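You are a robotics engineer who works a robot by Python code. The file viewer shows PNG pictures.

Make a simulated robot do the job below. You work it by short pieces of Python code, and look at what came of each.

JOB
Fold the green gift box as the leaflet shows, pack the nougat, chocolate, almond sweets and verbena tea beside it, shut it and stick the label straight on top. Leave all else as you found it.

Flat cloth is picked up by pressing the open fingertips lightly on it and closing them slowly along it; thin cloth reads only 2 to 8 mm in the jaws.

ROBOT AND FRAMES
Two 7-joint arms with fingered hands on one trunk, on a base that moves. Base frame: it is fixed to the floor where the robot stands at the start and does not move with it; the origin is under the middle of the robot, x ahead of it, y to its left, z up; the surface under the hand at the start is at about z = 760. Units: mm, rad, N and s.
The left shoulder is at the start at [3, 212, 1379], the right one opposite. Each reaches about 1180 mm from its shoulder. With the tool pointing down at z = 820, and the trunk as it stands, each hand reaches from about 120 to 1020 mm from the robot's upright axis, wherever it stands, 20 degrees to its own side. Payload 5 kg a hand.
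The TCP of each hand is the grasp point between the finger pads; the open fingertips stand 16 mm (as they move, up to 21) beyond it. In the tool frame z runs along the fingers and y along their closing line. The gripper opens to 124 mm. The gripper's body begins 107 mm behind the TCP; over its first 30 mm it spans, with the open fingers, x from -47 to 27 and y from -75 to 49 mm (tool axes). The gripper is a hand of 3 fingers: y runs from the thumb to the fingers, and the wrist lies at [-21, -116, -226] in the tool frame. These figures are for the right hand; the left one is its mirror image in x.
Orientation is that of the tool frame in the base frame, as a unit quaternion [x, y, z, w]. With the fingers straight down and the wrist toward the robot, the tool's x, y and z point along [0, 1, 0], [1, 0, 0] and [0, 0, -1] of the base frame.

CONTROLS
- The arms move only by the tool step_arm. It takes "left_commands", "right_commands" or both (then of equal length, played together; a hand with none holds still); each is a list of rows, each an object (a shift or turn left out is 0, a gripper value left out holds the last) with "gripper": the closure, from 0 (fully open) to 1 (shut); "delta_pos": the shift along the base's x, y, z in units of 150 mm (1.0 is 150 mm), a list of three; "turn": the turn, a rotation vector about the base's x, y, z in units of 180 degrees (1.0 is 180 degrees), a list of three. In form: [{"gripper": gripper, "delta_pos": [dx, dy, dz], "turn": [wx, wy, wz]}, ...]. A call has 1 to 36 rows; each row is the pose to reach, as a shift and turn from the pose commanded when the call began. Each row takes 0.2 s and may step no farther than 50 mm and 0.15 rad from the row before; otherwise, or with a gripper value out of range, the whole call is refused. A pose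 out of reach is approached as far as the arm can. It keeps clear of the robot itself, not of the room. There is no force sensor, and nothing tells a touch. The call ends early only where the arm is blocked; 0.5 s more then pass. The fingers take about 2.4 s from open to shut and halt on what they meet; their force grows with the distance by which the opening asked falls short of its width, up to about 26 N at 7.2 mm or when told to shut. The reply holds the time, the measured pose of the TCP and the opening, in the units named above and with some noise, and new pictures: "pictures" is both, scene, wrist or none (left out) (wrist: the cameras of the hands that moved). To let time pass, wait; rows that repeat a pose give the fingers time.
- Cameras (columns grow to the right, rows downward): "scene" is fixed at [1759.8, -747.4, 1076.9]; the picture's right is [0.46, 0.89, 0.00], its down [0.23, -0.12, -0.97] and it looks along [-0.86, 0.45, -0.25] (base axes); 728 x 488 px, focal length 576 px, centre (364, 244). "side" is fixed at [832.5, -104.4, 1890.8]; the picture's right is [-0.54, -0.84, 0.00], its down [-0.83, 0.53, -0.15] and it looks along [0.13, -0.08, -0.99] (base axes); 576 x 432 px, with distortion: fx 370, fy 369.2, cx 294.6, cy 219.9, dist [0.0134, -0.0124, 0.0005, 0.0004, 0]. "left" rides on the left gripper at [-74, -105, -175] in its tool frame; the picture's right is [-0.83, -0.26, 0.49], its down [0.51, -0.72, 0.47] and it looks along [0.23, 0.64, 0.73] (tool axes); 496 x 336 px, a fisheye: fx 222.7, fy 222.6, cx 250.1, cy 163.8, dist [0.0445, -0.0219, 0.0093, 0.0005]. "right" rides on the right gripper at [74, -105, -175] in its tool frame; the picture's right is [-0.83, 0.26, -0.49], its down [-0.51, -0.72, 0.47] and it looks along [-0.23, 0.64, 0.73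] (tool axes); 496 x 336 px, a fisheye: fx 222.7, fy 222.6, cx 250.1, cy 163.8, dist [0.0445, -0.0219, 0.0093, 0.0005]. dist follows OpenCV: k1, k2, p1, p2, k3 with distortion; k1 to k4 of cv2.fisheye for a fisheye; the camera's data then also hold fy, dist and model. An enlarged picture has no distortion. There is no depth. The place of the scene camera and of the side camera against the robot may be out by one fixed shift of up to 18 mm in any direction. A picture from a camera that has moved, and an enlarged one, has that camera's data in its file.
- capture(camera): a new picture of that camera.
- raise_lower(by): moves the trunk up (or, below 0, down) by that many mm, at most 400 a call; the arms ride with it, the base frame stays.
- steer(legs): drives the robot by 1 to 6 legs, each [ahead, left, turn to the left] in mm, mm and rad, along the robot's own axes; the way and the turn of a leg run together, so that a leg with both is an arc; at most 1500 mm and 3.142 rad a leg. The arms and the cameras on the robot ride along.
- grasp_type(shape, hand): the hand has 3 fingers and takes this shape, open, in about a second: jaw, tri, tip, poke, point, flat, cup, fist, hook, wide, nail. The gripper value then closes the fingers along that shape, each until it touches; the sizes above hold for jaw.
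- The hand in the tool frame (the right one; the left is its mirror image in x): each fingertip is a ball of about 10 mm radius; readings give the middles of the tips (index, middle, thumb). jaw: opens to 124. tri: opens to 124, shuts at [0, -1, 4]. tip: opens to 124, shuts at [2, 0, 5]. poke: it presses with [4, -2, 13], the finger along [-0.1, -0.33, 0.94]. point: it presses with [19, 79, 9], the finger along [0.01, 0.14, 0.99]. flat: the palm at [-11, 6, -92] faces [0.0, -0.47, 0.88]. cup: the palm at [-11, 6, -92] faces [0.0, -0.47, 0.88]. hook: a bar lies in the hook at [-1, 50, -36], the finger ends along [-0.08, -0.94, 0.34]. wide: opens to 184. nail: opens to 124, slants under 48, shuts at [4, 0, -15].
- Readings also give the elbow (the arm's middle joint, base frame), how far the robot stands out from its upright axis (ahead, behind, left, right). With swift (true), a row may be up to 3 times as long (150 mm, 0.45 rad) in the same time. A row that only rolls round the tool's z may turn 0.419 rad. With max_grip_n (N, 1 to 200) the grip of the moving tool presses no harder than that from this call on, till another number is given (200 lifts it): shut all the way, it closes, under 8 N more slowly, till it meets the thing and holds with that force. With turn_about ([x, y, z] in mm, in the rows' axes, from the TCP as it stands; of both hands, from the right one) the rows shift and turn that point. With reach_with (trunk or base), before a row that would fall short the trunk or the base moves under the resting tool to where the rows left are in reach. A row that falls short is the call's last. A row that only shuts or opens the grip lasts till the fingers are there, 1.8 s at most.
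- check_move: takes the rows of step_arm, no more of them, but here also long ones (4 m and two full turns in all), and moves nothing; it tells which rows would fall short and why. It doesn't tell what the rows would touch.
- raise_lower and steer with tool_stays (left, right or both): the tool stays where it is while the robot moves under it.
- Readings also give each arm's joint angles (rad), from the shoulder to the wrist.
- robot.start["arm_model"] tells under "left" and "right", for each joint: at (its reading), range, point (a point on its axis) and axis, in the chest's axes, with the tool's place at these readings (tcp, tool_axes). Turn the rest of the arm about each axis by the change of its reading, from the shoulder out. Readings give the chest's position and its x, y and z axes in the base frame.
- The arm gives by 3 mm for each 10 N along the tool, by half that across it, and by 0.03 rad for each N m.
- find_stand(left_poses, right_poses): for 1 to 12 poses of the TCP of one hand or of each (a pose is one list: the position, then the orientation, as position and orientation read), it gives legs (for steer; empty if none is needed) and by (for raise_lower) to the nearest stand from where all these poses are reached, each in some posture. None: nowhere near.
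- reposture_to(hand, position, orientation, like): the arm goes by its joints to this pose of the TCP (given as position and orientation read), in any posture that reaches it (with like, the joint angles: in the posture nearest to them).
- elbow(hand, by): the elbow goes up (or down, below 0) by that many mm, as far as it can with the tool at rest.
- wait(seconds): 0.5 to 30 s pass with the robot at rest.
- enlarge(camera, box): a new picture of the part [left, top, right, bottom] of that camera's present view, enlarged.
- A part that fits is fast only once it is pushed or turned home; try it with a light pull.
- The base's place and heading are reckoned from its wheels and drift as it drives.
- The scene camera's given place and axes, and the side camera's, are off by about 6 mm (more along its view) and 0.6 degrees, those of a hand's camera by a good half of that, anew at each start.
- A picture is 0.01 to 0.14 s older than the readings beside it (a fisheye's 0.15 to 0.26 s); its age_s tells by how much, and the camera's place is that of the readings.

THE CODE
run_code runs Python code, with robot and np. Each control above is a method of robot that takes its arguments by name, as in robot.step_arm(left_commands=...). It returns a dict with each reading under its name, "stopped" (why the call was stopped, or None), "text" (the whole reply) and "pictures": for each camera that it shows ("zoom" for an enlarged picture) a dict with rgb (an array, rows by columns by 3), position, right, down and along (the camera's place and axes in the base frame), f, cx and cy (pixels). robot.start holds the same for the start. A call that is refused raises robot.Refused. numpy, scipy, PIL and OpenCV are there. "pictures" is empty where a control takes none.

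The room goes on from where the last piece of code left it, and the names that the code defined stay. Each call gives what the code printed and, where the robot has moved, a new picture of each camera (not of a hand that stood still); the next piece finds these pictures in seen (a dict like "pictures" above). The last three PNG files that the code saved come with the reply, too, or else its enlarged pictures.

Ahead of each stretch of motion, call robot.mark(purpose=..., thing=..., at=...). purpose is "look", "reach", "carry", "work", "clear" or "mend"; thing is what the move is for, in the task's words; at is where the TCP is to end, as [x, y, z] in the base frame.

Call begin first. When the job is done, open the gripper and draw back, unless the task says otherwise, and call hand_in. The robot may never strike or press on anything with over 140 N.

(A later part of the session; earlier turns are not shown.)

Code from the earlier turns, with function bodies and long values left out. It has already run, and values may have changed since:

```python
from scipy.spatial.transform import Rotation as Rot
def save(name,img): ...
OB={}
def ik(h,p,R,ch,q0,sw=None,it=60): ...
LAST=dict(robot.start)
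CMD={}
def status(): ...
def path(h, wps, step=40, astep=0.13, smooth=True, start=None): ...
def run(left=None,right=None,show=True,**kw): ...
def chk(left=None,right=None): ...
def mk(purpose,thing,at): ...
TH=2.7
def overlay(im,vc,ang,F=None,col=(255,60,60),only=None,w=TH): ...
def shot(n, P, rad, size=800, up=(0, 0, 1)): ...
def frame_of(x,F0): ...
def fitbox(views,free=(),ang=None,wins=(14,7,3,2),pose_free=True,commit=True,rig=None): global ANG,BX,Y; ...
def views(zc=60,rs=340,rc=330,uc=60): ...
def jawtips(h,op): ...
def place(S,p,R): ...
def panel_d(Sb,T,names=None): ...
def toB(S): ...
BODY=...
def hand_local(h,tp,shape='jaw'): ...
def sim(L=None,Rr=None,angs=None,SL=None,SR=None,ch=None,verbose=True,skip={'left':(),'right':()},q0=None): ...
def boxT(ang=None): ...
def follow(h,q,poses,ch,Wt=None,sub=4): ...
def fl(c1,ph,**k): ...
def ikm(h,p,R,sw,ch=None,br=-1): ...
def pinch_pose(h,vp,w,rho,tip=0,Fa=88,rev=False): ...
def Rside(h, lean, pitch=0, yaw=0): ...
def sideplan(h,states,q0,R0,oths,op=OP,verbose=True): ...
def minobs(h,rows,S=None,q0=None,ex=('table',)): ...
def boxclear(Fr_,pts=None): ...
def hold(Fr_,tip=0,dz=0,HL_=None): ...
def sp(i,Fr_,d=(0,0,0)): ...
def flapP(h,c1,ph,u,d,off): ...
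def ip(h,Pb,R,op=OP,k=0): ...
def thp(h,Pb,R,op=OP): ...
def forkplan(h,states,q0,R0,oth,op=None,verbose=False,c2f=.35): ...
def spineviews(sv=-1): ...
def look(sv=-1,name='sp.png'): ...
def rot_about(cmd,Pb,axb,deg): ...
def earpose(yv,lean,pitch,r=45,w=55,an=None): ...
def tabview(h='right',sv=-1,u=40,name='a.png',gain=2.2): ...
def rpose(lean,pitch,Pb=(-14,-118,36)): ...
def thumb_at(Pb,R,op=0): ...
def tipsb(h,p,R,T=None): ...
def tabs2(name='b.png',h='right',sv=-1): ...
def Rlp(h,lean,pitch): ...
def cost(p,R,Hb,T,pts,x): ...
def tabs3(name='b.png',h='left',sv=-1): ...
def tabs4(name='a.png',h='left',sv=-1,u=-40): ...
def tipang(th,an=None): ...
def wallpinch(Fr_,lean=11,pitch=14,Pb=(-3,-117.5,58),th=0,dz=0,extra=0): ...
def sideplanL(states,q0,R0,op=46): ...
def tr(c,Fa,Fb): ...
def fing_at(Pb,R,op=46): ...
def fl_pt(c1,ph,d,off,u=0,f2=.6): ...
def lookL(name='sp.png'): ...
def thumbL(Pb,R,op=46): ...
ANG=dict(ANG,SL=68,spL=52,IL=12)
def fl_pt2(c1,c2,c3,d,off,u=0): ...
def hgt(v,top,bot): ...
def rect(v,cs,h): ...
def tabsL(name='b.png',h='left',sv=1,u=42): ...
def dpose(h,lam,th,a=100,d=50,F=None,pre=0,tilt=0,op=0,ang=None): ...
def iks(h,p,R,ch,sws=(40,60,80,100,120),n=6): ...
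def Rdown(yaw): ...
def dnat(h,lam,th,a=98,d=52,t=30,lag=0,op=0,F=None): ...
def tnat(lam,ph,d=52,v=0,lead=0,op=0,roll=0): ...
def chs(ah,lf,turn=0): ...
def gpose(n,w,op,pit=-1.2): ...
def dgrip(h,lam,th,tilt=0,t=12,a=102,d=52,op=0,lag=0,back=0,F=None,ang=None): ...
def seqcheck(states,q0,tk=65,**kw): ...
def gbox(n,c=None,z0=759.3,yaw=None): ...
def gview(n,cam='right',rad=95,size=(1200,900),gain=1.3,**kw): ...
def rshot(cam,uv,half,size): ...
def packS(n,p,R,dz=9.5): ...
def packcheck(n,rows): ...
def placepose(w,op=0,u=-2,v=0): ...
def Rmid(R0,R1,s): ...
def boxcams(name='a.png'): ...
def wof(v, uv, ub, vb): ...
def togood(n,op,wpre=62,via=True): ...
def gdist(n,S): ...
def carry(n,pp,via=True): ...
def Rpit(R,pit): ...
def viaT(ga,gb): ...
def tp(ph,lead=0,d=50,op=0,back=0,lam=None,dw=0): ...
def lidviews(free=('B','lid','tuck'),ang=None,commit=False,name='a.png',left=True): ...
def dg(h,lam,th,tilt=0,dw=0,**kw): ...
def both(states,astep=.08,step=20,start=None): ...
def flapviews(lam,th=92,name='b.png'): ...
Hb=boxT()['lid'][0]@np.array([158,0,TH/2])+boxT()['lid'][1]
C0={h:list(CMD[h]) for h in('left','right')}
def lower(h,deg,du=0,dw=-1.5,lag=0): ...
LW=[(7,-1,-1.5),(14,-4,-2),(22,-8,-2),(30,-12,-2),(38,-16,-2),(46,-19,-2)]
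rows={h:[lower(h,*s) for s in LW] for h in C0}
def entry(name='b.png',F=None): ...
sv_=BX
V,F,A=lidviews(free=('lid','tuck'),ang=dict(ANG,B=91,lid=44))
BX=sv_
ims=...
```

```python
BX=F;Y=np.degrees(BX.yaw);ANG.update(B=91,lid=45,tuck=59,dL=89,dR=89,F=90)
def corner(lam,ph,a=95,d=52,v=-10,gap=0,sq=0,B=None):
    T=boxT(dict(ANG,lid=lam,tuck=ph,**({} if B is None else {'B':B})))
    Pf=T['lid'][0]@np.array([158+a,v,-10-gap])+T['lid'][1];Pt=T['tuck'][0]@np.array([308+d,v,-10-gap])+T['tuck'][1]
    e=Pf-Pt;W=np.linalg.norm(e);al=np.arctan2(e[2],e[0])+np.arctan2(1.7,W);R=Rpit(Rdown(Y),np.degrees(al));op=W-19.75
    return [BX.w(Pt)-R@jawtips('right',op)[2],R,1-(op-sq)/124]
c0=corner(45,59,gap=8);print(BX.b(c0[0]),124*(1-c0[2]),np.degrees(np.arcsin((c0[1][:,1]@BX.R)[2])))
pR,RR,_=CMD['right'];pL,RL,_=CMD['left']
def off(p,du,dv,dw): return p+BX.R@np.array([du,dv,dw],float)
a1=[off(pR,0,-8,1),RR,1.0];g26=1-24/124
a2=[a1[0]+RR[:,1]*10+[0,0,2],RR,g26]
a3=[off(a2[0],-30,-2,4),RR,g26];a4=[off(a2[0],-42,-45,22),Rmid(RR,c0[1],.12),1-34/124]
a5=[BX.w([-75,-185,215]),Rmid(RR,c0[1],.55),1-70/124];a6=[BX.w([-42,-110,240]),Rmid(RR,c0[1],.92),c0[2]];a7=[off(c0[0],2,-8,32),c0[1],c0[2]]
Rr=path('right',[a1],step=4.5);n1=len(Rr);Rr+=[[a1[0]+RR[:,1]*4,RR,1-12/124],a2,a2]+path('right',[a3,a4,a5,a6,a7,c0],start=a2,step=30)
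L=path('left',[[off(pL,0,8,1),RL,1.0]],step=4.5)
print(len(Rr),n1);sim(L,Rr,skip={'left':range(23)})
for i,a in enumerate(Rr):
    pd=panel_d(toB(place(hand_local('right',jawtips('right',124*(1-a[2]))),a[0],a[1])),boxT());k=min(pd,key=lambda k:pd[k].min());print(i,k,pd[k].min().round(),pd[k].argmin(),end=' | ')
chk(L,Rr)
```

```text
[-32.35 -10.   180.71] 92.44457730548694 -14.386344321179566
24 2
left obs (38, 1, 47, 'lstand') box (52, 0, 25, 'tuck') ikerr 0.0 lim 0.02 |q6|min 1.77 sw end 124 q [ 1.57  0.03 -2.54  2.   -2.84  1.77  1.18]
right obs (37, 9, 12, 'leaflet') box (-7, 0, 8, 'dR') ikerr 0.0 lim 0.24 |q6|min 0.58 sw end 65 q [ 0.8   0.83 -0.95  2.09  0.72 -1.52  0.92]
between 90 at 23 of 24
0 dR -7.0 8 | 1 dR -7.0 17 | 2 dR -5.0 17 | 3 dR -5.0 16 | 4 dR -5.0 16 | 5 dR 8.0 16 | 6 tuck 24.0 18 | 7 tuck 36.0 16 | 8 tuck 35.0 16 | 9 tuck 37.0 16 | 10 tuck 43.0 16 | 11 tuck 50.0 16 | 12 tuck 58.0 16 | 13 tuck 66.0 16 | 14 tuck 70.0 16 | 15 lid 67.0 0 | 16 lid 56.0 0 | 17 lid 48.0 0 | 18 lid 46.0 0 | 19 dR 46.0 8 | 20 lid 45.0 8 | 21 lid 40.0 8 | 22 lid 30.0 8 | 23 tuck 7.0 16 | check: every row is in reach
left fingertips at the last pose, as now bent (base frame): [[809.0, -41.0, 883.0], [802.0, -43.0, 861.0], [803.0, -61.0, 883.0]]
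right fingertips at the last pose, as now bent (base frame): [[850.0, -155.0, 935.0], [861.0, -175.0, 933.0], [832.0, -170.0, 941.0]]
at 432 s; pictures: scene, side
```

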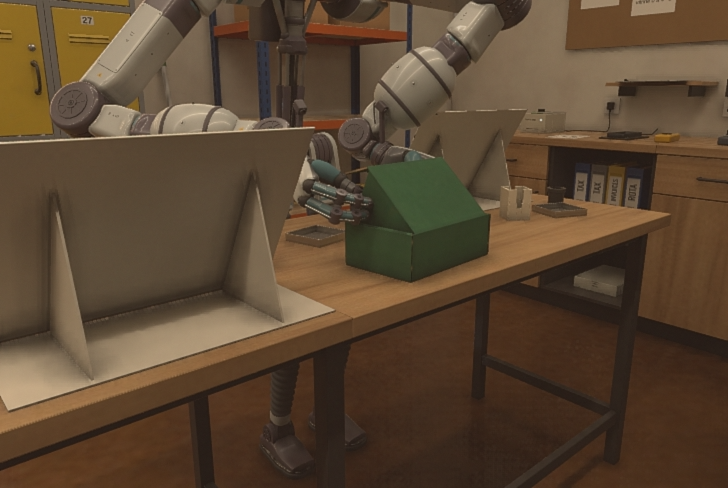

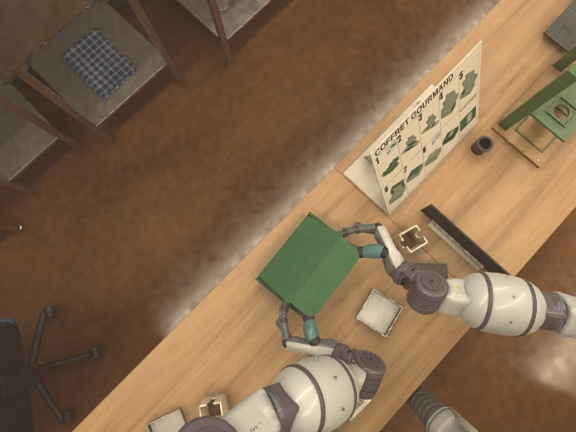

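```python
a1=[off(pR,0,-7,1),RR,1.0]
a2=[a1[0]+RR[:,1]*5+[0,0,1],RR,g26]
a3=[off(a2[0],-31,-1,4),RR,g26];a4=[off(a2[0],-42,-42,24),Rmid(RR,c0[1],.12),1-34/124]
a5=[BX.w([-80,-170,215]),Rmid(RR,c0[1],.55),1-70/124];a6=[BX.w([-45,-100,240]),Rmid(RR,c0[1],.92),c0[2]];a7=[off(c0[0],2,-4,24),c0[1],c0[2]]
Rr=path('right',[a1],step=4)+[[a1[0]+RR[:,1]*2,RR,1-12/124],a2,a2,[off(a2[0],-14,0,2),RR,g26]]
Rr+=path('right',[a3,a4,a5,a6,a7],start=Rr[-1],step=30)
L=path('left',[[off(pL,0,7,1),RL,1.0]],step=4)
for i,a in enumerate(Rr[:9]):
    pd=panel_d(toB(place(hand_local('right',jawtips('right',124*(1-a[2]))),a[0],a[1])),boxT());print(i,{k:int(pd[k].min()) for k in('dR','tuck','spR','F')},end=' | ')
sim(L,Rr,skip={'left':range(23)})
mk('reach','tuck flap and lid',c0[0])
r=run(left=L,right=Rr,max_grip_n=14)
V,F,A=lidviews(free=('lid','tuck'));save('c.png',V[0]['rgb'][350:1000,100:1300])
```

```text
0 {'dR': -7, 'tuck': 6, 'spR': 6, 'F': 31} | 1 {'dR': -6, 'tuck': 8, 'spR': 6, 'F': 32} | 2 {'dR': -2, 'tuck': 5, 'spR': 5, 'F': 34} | 3 {'dR': 0, 'tuck': 3, 'spR': 6, 'F': 39} | 4 {'dR': 0, 'tuck': 3, 'spR': 6, 'F': 39} | 5 {'dR': 2, 'tuck': 7, 'spR': 8, 'F': 28} | 6 {'dR': 15, 'tuck': 11, 'spR': 19, 'F': 25} | 7 {'dR': 36, 'tuck': 27, 'spR': 53, 'F': 55} | 8 {'dR': 46, 'tuck': 26, 'spR': 67, 'F': 68} | left obs (39, 1, 47, 'lstand') box (52, 0, 25, 'tuck') ikerr 0.0 lim 0.02 |q6|min 1.77 sw end 124 q [ 1.57  0.03 -2.54  2.   -2.84  1.77  1.18]
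right obs (48, 9, 12, 'leaflet') box (-8, 0, 8, 'dR') ikerr 0.0 lim 0.25 |q6|min 0.61 sw end 66 q [ 0.83  0.83 -0.93  2.11  0.76 -1.55  0.92]
between 102 at 22 of 23
left jaw tcp(box) [-36.52 111.84 118.9 ] err [ 0.77 -0.13 -1.88] [ 0.43 -0.04  0.1 ] open 0.0 sw 123 (38, 'lstand')
    tips(tool) [[-9.0, 4.2, 3.9], [14.6, 9.8, 5.2], [-0.9, -9.8, 3.3]] box [[-27.6, 114.2, 124.3], [-34.5, 115.7, 101.1], [-37.9, 102.0, 121.8]] q [1.552, 0.047, -2.525, 1.997, -2.852, 1.772, 1.157]
right jaw tcp(box) [-28.43 -14.39 208.  ] err [ 1.92 -0.39  3.29] [ 0.25 -0.1  -0.02] open 93.4 sw 63 (210, 'leaflet')
    tips(tool) [[9.0, 53.7, 4.5], [-15.9, 57.5, 5.1], [-0.3, -57.4, 4.3]] box [[22.5, -5.3, 190.4], [26.0, -30.2, 188.8], [-85.1, -14.7, 218.0]] q [0.798, 0.81, -0.885, 2.101, 0.742, -1.571, 0.892]
fit [-33.84  -4.05 -17.31] {'lid': 44.8, 'tuck': 55.3} med res 0.99 {'B': 28, 'lid': 60, 'tuck': 26, 'eBL': 4, 'SL': 26, 'spL': 13, 'eBR': 6, 'SR': 19, 'spR': 8, 'IR': 4, 'F': 1, 'dL': 20, 'eFR': 12, 'dR': 13}
at 437 s; pictures: scene, right, left, side, a.png, c.png
```

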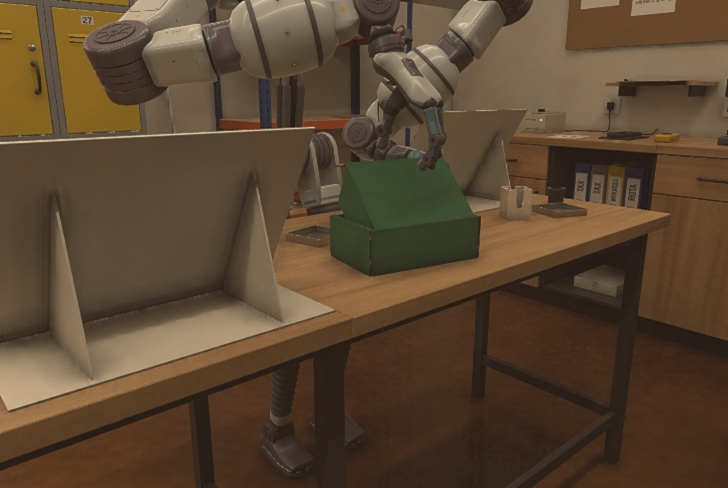

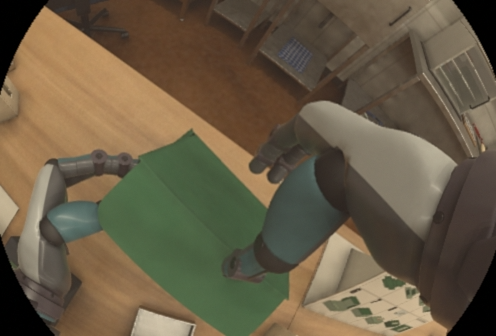

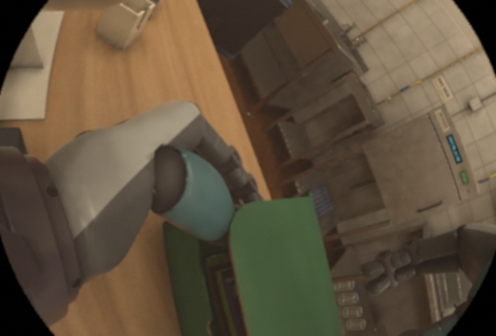

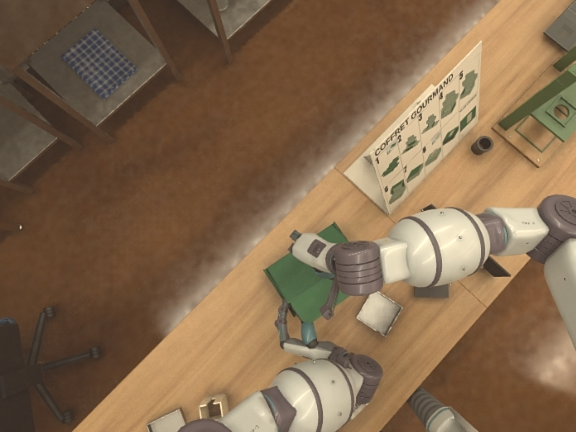

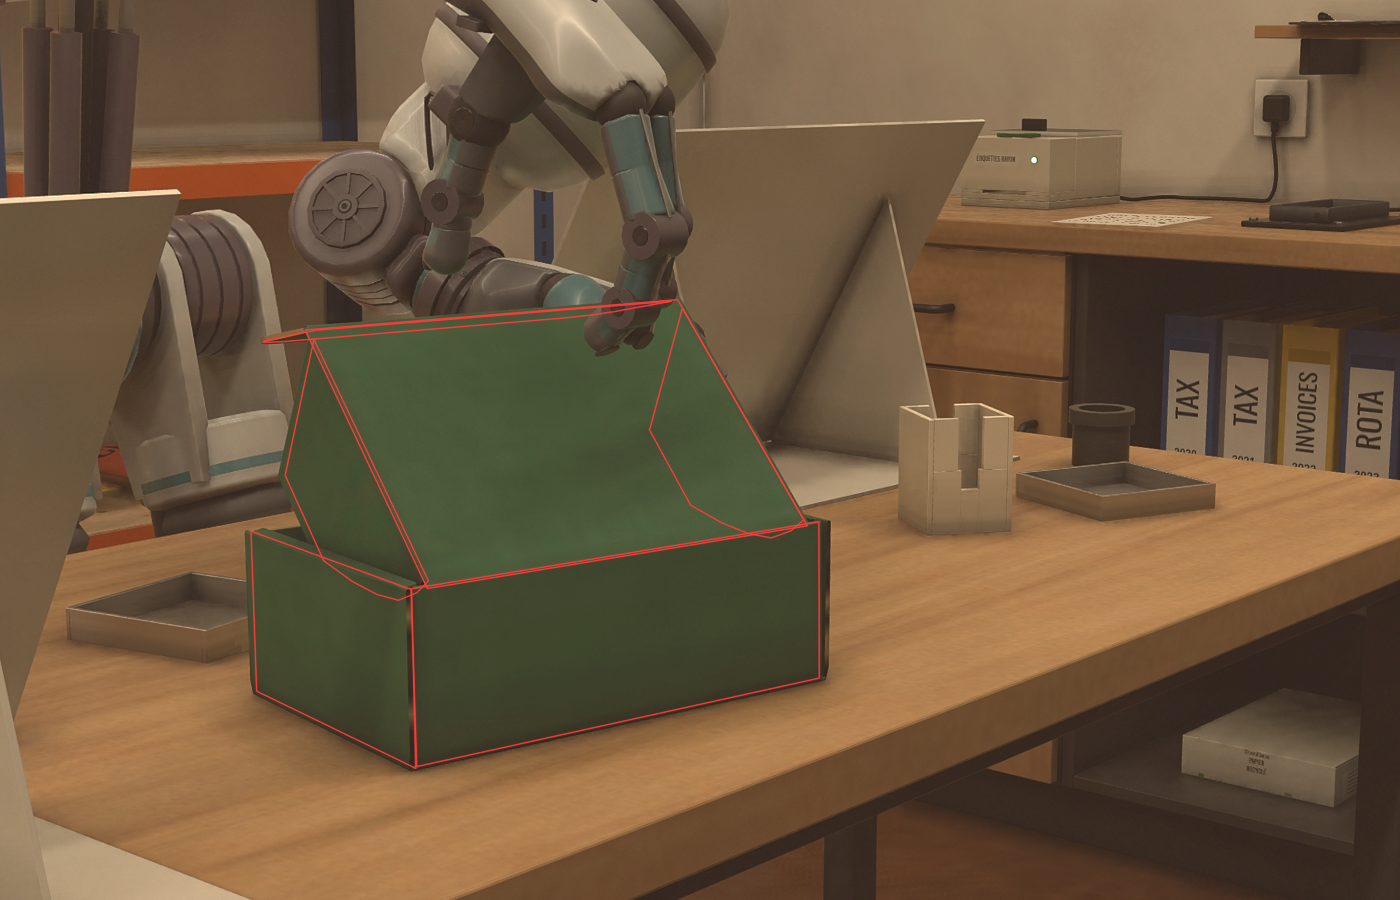

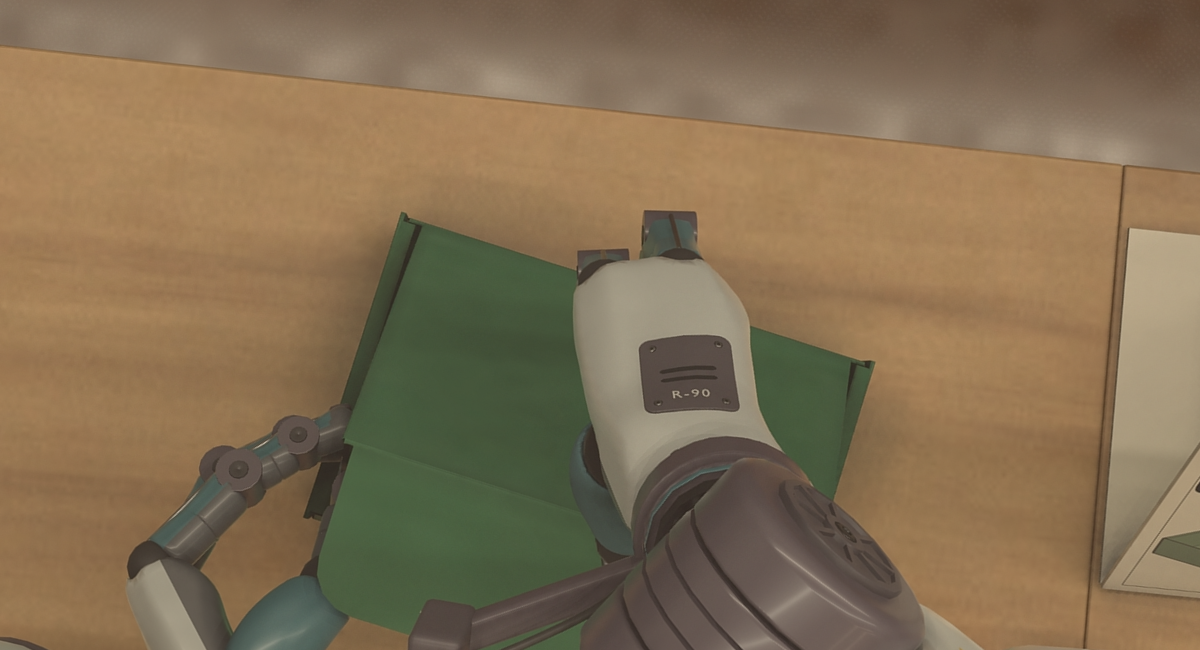

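```python
import inspect
BX=F; Y=np.degrees(BX.yaw); ANG.update(lid=45,tuck=56)
print(Y, ANG, vars(BX))
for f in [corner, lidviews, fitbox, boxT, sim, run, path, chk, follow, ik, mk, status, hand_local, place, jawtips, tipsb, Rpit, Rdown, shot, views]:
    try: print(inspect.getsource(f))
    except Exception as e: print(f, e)
```

```text
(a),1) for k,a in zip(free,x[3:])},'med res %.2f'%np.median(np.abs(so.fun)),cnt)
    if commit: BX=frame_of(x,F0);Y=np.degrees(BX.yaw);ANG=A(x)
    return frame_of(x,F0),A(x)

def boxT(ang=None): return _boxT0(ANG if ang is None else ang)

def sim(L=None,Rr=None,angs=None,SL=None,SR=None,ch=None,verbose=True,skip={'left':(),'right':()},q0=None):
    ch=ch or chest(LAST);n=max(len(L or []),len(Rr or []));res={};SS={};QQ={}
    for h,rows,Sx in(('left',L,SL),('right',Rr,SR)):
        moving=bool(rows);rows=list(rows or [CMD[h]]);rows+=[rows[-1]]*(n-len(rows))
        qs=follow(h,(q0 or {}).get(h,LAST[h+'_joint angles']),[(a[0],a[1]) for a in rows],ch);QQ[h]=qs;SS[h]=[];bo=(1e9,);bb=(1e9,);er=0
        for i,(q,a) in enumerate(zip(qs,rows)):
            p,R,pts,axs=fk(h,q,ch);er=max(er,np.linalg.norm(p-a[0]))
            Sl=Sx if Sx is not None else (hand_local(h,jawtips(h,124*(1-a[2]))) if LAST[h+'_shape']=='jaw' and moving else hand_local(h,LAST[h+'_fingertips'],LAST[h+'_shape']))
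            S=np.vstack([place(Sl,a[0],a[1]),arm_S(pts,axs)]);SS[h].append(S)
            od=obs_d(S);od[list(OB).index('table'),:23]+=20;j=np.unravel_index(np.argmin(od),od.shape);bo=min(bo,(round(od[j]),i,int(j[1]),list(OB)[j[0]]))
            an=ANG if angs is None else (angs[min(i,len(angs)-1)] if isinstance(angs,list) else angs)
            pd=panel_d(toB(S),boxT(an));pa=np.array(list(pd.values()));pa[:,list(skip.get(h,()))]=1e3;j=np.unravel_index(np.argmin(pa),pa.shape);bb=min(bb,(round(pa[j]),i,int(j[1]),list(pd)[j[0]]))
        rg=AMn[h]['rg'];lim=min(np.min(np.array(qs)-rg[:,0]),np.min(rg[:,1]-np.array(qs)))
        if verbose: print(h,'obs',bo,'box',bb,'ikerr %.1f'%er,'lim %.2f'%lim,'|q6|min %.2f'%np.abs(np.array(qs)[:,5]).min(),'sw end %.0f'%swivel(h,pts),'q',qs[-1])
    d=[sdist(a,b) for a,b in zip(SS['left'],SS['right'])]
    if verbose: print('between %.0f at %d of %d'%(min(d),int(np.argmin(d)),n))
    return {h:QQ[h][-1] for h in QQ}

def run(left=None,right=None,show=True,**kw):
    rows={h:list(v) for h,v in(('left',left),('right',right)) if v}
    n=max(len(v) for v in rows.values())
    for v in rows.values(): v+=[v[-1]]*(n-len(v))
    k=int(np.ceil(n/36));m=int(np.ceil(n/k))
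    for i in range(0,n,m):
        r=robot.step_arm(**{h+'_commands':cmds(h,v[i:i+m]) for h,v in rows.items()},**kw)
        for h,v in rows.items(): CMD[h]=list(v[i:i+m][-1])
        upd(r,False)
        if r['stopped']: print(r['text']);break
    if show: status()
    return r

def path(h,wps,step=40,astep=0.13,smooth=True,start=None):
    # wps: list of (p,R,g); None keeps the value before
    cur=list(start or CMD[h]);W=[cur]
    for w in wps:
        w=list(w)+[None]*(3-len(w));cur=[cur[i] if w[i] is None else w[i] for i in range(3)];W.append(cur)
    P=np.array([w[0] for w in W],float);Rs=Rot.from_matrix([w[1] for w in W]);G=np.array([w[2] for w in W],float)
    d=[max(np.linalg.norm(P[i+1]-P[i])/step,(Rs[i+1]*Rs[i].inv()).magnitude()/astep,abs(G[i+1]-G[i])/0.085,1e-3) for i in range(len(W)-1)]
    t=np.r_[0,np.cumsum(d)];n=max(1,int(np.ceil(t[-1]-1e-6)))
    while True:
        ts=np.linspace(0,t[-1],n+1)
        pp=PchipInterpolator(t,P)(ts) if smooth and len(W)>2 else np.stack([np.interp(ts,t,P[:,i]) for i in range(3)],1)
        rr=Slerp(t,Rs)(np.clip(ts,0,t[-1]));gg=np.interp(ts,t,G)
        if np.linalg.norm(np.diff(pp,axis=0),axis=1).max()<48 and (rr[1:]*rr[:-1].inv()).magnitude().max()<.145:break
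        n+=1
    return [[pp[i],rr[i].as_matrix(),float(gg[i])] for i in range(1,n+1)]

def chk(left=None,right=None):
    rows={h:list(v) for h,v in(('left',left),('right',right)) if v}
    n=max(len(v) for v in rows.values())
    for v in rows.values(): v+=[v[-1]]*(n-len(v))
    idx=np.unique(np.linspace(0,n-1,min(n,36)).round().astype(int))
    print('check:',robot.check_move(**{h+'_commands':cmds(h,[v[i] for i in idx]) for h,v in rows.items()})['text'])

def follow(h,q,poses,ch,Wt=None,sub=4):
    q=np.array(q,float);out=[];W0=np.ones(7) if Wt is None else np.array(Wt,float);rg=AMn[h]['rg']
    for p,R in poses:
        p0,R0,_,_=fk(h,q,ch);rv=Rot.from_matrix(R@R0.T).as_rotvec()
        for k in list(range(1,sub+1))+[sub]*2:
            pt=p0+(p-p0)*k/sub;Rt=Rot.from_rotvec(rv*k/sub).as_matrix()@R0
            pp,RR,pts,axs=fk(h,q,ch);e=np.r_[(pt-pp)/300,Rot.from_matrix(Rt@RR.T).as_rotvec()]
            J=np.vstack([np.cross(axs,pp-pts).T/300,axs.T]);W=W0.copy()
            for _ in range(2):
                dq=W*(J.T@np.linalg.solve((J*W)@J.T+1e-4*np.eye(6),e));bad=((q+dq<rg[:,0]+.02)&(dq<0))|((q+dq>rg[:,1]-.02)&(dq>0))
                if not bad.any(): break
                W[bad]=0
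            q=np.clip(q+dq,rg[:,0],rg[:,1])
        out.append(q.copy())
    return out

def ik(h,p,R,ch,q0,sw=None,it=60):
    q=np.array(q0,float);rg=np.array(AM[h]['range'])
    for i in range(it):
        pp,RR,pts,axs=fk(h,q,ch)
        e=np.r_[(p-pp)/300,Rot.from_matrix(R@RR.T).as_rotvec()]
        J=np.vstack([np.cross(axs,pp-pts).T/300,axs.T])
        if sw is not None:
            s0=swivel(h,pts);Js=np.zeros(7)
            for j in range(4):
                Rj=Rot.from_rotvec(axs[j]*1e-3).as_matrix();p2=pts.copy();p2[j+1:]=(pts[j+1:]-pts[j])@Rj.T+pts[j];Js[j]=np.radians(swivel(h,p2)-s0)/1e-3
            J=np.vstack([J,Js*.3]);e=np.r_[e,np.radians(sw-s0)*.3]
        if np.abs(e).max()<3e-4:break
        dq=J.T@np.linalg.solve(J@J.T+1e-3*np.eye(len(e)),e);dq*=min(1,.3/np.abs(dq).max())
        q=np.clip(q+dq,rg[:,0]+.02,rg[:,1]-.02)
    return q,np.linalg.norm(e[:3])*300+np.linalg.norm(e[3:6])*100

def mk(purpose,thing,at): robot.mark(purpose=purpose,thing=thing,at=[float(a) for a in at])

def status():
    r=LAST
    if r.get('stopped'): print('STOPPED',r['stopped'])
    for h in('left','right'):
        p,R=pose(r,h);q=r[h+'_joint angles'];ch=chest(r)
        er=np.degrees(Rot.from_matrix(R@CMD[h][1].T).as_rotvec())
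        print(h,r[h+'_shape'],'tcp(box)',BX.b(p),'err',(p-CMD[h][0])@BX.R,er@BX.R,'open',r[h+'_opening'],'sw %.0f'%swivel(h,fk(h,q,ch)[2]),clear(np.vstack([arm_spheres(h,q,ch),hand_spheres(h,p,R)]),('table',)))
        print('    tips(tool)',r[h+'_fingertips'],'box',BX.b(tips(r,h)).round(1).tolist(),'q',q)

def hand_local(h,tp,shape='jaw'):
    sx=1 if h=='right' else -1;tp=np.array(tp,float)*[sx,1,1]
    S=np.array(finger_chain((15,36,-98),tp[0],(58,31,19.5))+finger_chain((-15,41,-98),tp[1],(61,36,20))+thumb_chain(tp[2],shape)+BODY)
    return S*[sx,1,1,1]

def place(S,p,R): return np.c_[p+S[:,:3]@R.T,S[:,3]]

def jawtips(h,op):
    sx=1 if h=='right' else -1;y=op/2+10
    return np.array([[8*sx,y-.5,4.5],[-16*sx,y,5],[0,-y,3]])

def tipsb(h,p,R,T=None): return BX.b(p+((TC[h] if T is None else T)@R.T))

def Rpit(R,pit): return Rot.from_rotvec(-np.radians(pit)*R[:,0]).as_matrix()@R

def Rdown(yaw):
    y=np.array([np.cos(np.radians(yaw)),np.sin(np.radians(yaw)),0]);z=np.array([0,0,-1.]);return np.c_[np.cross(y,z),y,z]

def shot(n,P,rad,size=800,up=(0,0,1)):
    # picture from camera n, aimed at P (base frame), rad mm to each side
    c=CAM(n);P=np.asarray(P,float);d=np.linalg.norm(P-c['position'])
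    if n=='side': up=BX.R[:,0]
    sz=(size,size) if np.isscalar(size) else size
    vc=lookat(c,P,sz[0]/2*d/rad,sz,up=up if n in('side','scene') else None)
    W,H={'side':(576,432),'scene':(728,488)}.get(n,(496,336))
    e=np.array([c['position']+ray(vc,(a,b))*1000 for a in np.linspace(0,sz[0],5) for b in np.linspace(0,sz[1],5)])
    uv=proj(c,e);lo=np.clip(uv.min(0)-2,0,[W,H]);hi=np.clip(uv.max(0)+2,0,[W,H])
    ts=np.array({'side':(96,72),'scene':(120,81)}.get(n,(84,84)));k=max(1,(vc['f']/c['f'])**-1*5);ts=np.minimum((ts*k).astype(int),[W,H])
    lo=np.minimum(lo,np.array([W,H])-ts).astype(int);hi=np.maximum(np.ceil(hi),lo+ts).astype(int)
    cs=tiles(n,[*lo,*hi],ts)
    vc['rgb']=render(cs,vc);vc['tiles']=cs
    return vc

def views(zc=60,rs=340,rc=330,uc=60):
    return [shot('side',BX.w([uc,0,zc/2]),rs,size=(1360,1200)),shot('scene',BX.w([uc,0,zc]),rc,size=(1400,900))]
at 437 s; pictures: none, as the robot has not moved
```

```python
print(OB)
print(BODY)
status()
```

```text
{'lstand': (array([451.24, 260.03, 892.15]), array([204.84, 147.78,   4.  ]), array([[-0.2 ,  0.43,  0.88],
       [ 0.98,  0.09,  0.18],
       [ 0.  ,  0.9 , -0.44]])), 'lfin1': (array([502.49, 148.66, 829.3 ]), array([70.,  3., 70.]), array([[ 0.98, -0.2 ,  0.  ],
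       [ 0.2 ,  0.98,  0.  ],
       [ 0.  ,  0.  ,  1.  ]])), 'lfin2': (array([453.93, 393.55, 829.3 ]), array([70.,  3., 70.]), array([[ 0.98, -0.2 ,  0.  ],
       [ 0.2 ,  0.98,  0.  ],
       [ 0.  ,  0.  ,  1.  ]])), 'leaflet': (array([ 976.83, -634.03,  891.65]), array([210.43, 150.63,   4.  ]), array([[ 0.23,  0.46, -0.86],
       [-0.97,  0.11, -0.2 ],
       [ 0.  ,  0.88,  0.48]])), 'disp': (array([550.92, -41.23, 798.3 ]), array([68., 65., 39.]), array([[ 0.98, -0.18,  0.  ],
       [ 0.18,  0.98,  0.  ],
       [ 0.  ,  0.  ,  1.  ]])), 'lcup': (array([667.18, 284.04, 798.3 ]), array([34., 34., 39.]), array([[ 0.92,  0.39,  0.  ],
       [-0.39,  0.92,  0.  ],
       [ 0.  ,  0.  ,  1.  ]])), 'rcup': (array([ 760.84, -444.75,  798.3 ]), array([34., 34., 39.]), array([[ 1., -0.,  0.],
       [ 0.,  1.,  0.],
       [ 0.,  0.,  1.]])), 'tray': (array([ 633.4 , -251.04,  770.3 ]), array([50., 50., 11.]), array([[ 0.91, -0.41,  0.  ],
       [ 0.41,  0.91,  0.  ],
       [ 0.  ,  0.  ,  1.  ]])), 'knob': (array([ 625.82, -436.06,  779.3 ]), array([50., 50., 20.]), array([[ 0.58, -0.81,  0.  ],
       [ 0.81,  0.58,  0.  ],
       [ 0.  ,  0.  ,  1.  ]])), 'div': (array([ 676.11, -567.95,  804.3 ]), array([148.,  14.,  45.]), array([[ 0.98, -0.22,  0.  ],
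       [ 0.22,  0.98,  0.  ],
       [ 0.  ,  0.  ,  1.  ]])), 'tube': (array([ 882.66, -807.48,  794.3 ]), array([26., 26., 35.]), array([[ 1., -0.,  0.],
       [ 0.,  1.,  0.],
       [ 0.,  0.,  1.]])), 'press': (array([  845.15, -1025.56,   849.3 ]), array([100., 130.,  90.]), array([[ 0.98, -0.22,  0.  ],
       [ 0.22,  0.98,  0.  ],
       [ 0.  ,  0.  ,  1.  ]])), 'ltray': (array([676.89, 414.06, 771.3 ]), array([50., 50., 12.]), array([[ 0.99,  0.15,  0.  ],
       [-0.15,  0.99,  0.  ],
       [ 0.  ,  0.  ,  1.  ]])), 'table': (array([ 744.35, -336.6 ,  739.3 ]), array([ 307., 1200.,   20.]), array([[ 0.97, -0.23,  0.  ],
       [ 0.23,  0.97,  0.  ],
       [ 0.  ,  0.  ,  1.  ]]))}
[(10, 20, -103, 20), (-12, 20, -103, 20), (7, -8, -116, 20), (-16, -8, -116, 20), (2, -34, -131, 21), (-21, -34, -131, 21), (-8, -58, -147, 21), (-30, -58, -147, 21), (-21, -72, -166, 38), (75, -114, -186, 20), (55, -102, -179, 8), (35, -91, -173, 8), (18, -81, -169, 10)]
left jaw tcp(box) [-37.03 109.85 118.9 ] err [ 0.78  0.1  -1.88] [0.42 0.09 0.1 ] open 0.0 sw 123 (38, 'lstand')
    tips(tool) [[-9.0, 4.2, 3.9], [14.6, 9.8, 5.2], [-0.9, -9.8, 3.3]] box [[-29.3, 114.7, 124.3], [-36.3, 114.2, 101.1], [-35.4, 100.0, 121.8]] q [1.552, 0.047, -2.525, 1.997, -2.852, 1.772, 1.157]
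right jaw tcp(box) [  8.25  -8.26 208.  ] err [1.95 0.2  3.29] [ 0.27 -0.02 -0.02] open 93.4 sw 63 (210, 'leaflet')
    tips(tool) [[9.0, 53.7, 4.5], [-15.9, 57.5, 5.1], [-0.3, -57.4, 4.3]] box [[54.2, 15.5, 190.4], [65.0, -7.2, 188.8], [-45.8, -25.4, 218.0]] q [0.798, 0.81, -0.885, 2.101, 0.742, -1.571, 0.892]
at 437 s; pictures: none, as the robot has not moved
```

```python
V,F,A=lidviews(('B','lid','tuck'),commit=True)
print(Y,BX.O,ANG)
save('b.png',overlay(np.clip(V[0]['rgb']*1.2,0,255).astype(np.uint8),V[0],ANG,BX,only=['lid','tuck','dL','dR','B','SR','F','SL']))
boxcams('c.png')
status()
```

```text
fit [-4.41  0.06 -0.09] {'B': 87.9, 'lid': 47.9, 'tuck': 54.8} med res 0.91 {'B': 28, 'lid': 60, 'tuck': 28, 'eBL': 8, 'SL': 22, 'spL': 12, 'eBR': 3, 'SR': 14, 'spR': 7, 'F': 1, 'dL': 20, 'eFR': 13, 'dR': 13, 'IR': 3}
1.6265897855623834 [ 838.3  -159.16  759.3 ] {'F': 90, 'lid': np.float64(47.876118824505944), 'eFR': 90, 'eFL': 88, 'B': np.float64(87.85554834644144), 'pit': 0, 'zz': 0, 'rol': 0, 'SR': 90, 'SL': 90, 'dR': 89, 'eBR': 90, 'dL': 89, 'eBL': 89, 'spR': 86, 'IR': 94, 'spL': 90, 'IL': 90, 'tuck': np.float64(54.786879117757955)}
left jaw tcp(box) [-32.8  109.73 118.9 ] err [ 0.78  0.1  -1.88] [0.42 0.09 0.1 ] open 0.0 sw 123 (38, 'lstand')
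    tips(tool) [[-9.0, 4.2, 3.9], [14.6, 9.8, 5.2], [-0.9, -9.8, 3.3]] box [[-25.0, 114.6, 124.3], [-32.0, 114.0, 101.1], [-31.2, 99.9, 121.8]] q [1.552, 0.047, -2.525, 1.997, -2.852, 1.772, 1.157]
right jaw tcp(box) [ 12.67  -8.3  208.  ] err [1.95 0.2  3.29] [ 0.27 -0.02 -0.02] open 93.4 sw 63 (210, 'leaflet')
    tips(tool) [[9.0, 53.7, 4.5], [-15.9, 57.5, 5.1], [-0.3, -57.4, 4.3]] box [[58.6, 15.6, 190.4], [69.4, -7.1, 188.8], [-41.3, -25.6, 218.0]] q [0.798, 0.81, -0.885, 2.101, 0.742, -1.571, 0.892]
at 437 s; pictures: a.png, b.png, c.png
```

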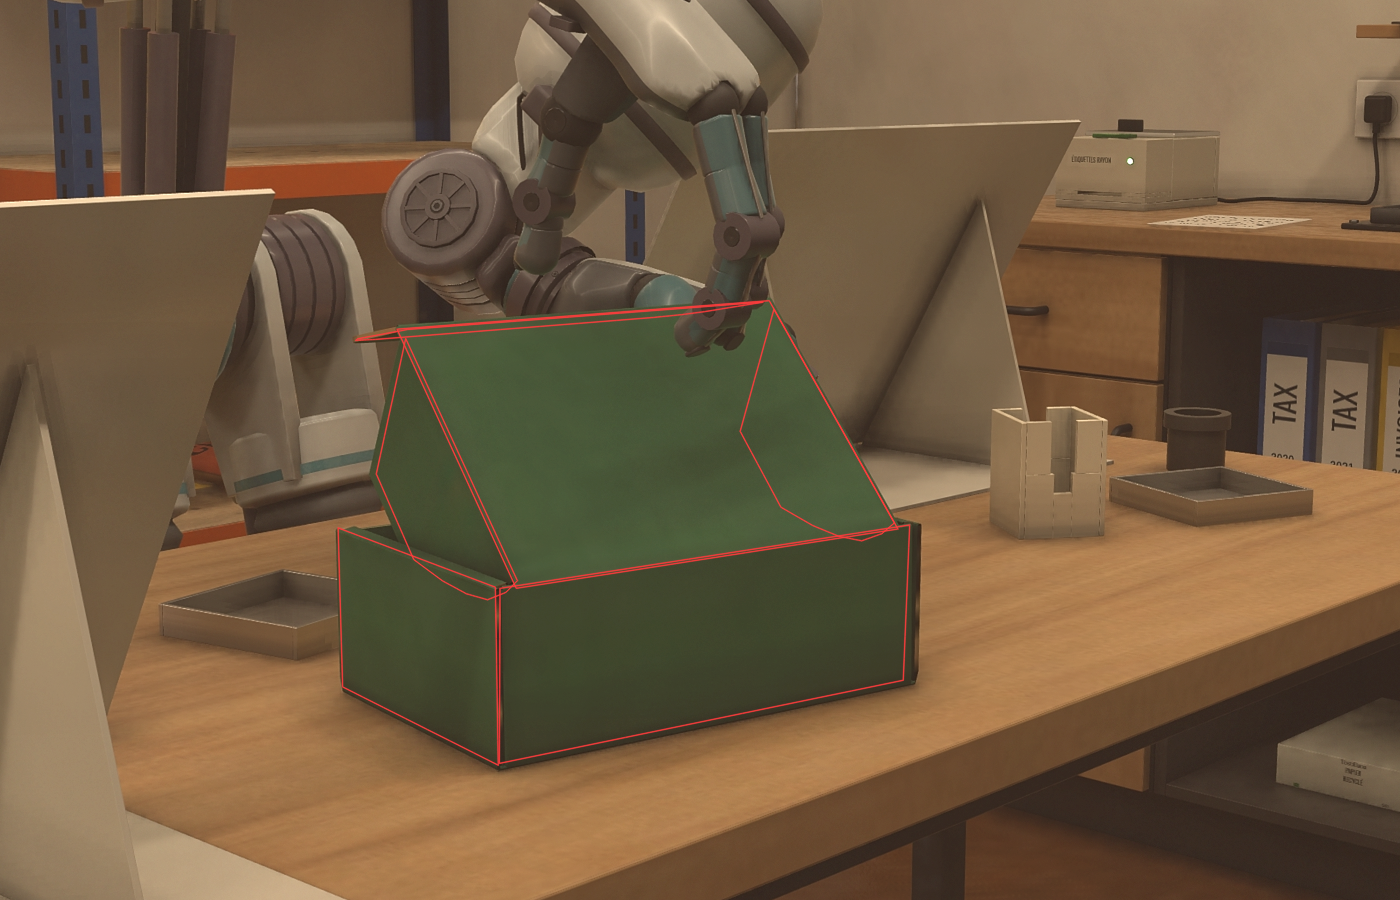

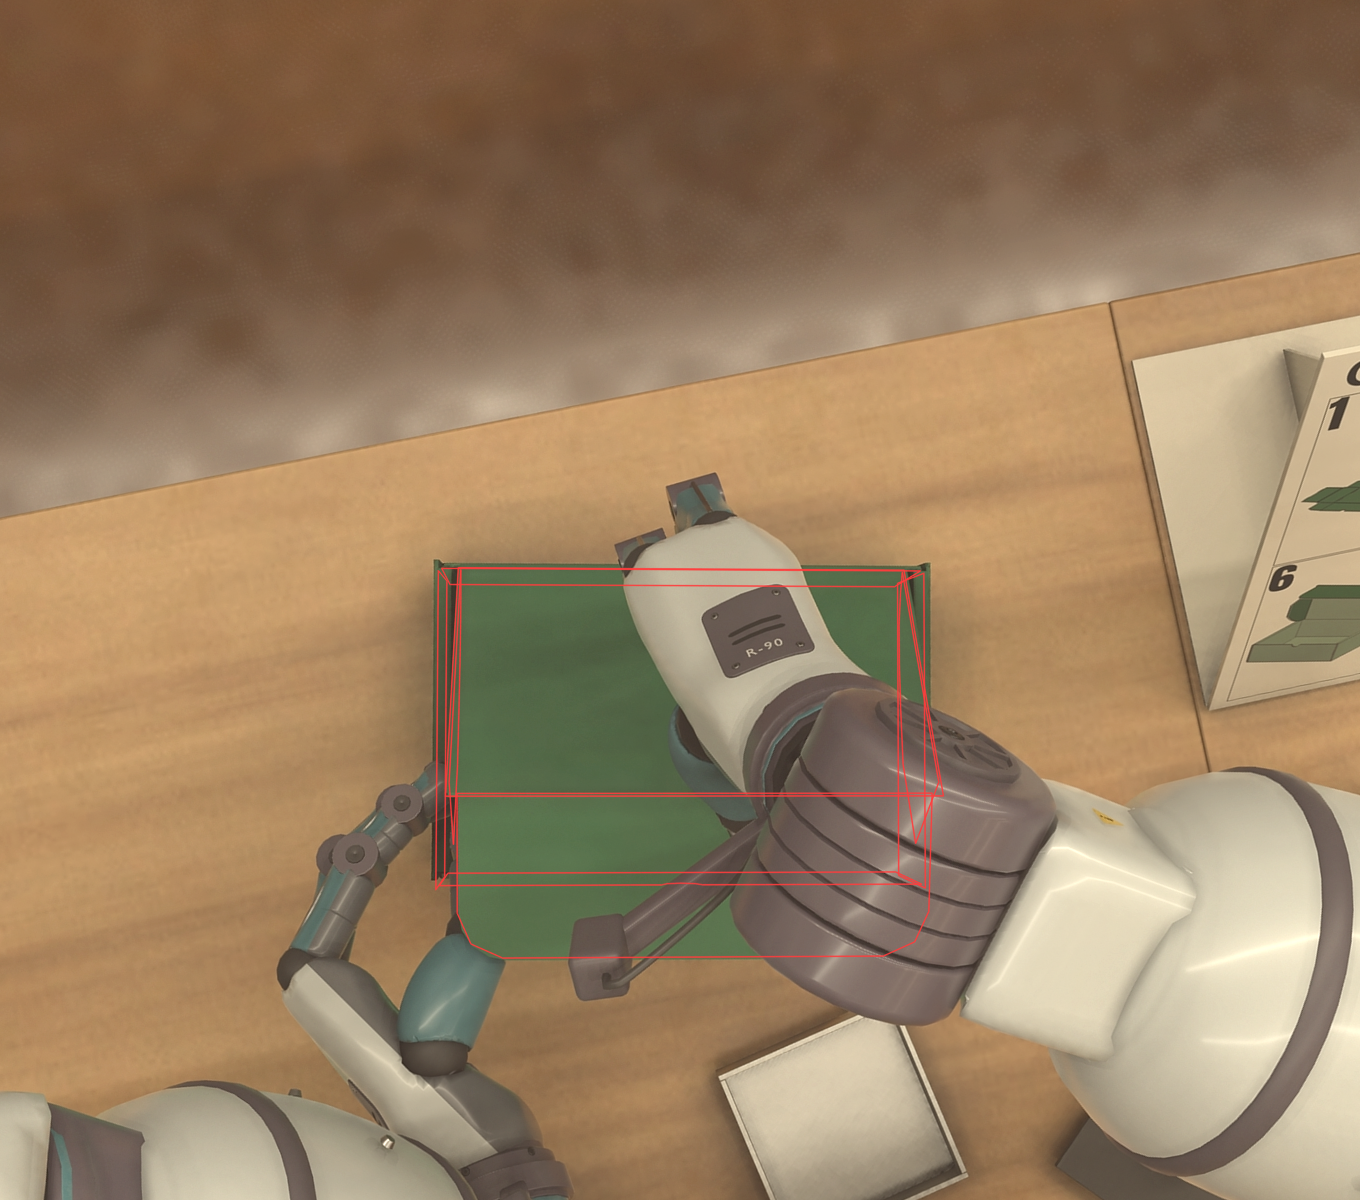

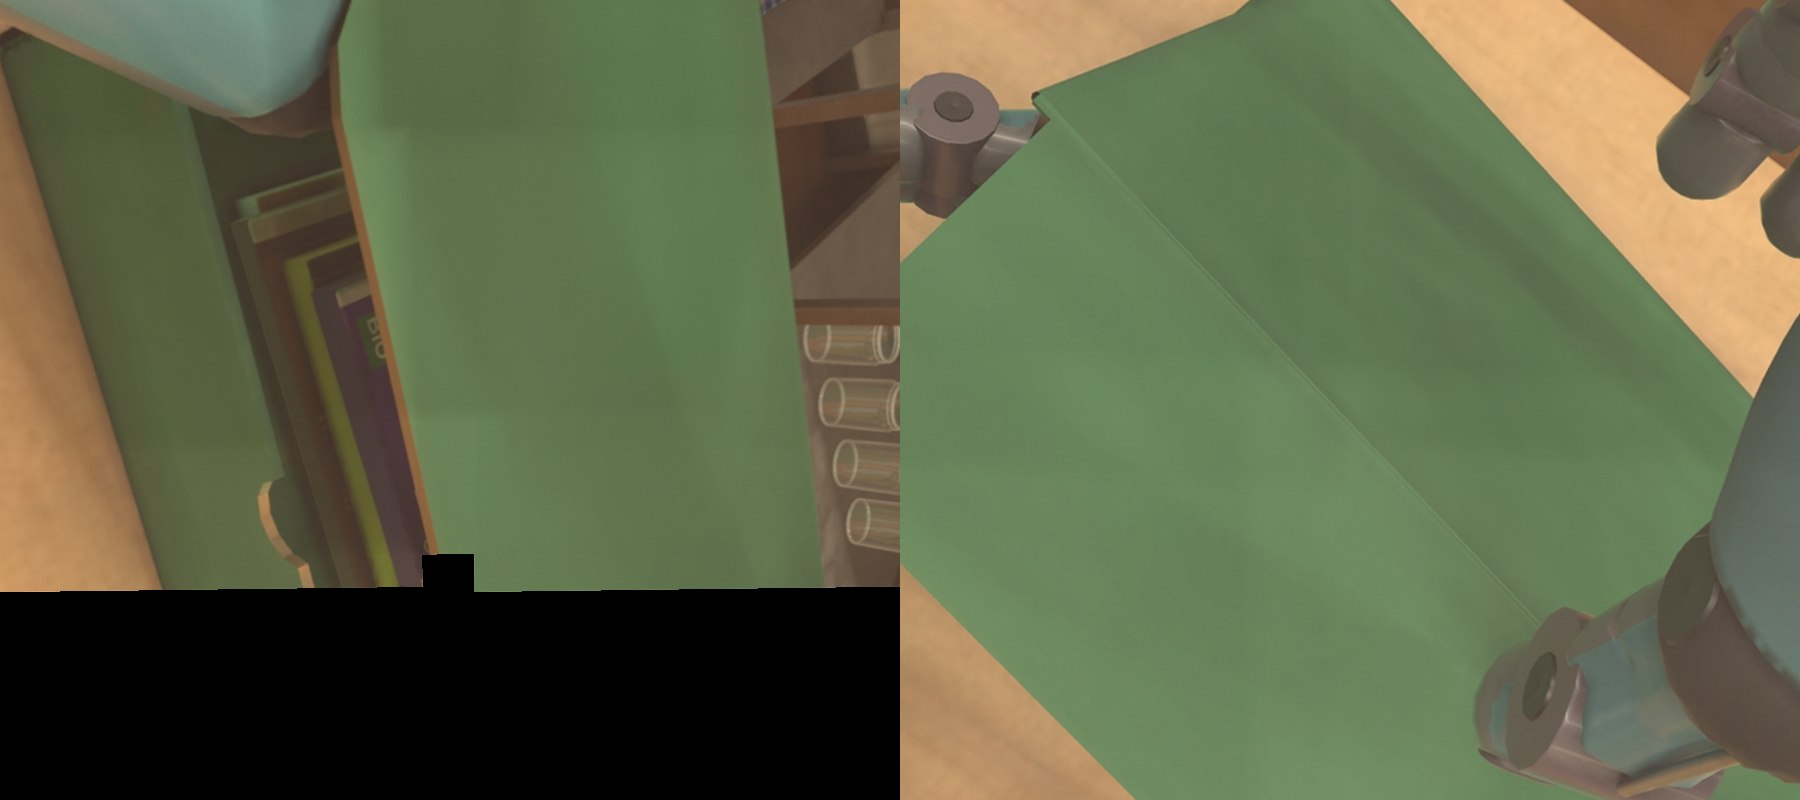

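```python
V,F,A=lidviews(('lid','tuck'),ang=dict(ANG,B=91,lid=45),commit=True)
print(Y,BX.O,ANG)
a=shot('side',BX.w([0,0,80]),170,size=(1400,1100))
save('b.png',overlay(np.clip(a['rgb']*1.4,0,255).astype(np.uint8),a,ANG,BX,only=['lid','tuck','B','SR','F','SL']))
a=shot('scene',BX.w([0,-40,90]),170,size=(1400,1000))
save('a.png',overlay(np.clip(a['rgb']*1.7,0,255).astype(np.uint8),a,ANG,BX,only=['lid','tuck','B','SR','dR']))
status()
```

```text
fit [ 4.39 -0.03  0.1 ] {'lid': 44.8, 'tuck': 55.3} med res 1.01 {'B': 28, 'lid': 60, 'tuck': 27, 'eBL': 4, 'SL': 25, 'spL': 13, 'eBR': 5, 'SR': 19, 'spR': 8, 'IR': 4, 'F': 1, 'dL': 20, 'IL': 1, 'eFR': 15, 'dR': 13}
1.7259006112035096 [ 842.69 -159.06  759.3 ] {'F': 90, 'lid': np.float64(44.791744442519715), 'eFR': 90, 'eFL': 88, 'B': 91, 'pit': 0, 'zz': 0, 'rol': 0, 'SR': 90, 'SL': 90, 'dR': 89, 'eBR': 90, 'dL': 89, 'eBL': 89, 'spR': 86, 'IR': 94, 'spL': 90, 'IL': 90, 'tuck': np.float64(55.34959200625878)}
left jaw tcp(box) [-37.   109.83 118.9 ] err [ 0.78  0.1  -1.88] [0.42 0.09 0.1 ] open 0.0 sw 123 (38, 'lstand')
    tips(tool) [[-9.0, 4.2, 3.9], [14.6, 9.8, 5.2], [-0.9, -9.8, 3.3]] box [[-29.2, 114.7, 124.3], [-36.2, 114.1, 101.1], [-35.4, 100.0, 121.8]] q [1.552, 0.047, -2.525, 1.997, -2.852, 1.772, 1.157]
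right jaw tcp(box) [  8.27  -8.29 208.  ] err [1.95 0.2  3.29] [ 0.27 -0.02 -0.02] open 93.4 sw 63 (210, 'leaflet')
    tips(tool) [[9.0, 53.7, 4.5], [-15.9, 57.5, 5.1], [-0.3, -57.4, 4.3]] box [[54.2, 15.5, 190.4], [65.0, -7.2, 188.8], [-45.8, -25.5, 218.0]] q [0.798, 0.81, -0.885, 2.101, 0.742, -1.571, 0.892]
at 437 s; pictures: b.png, a.png
```

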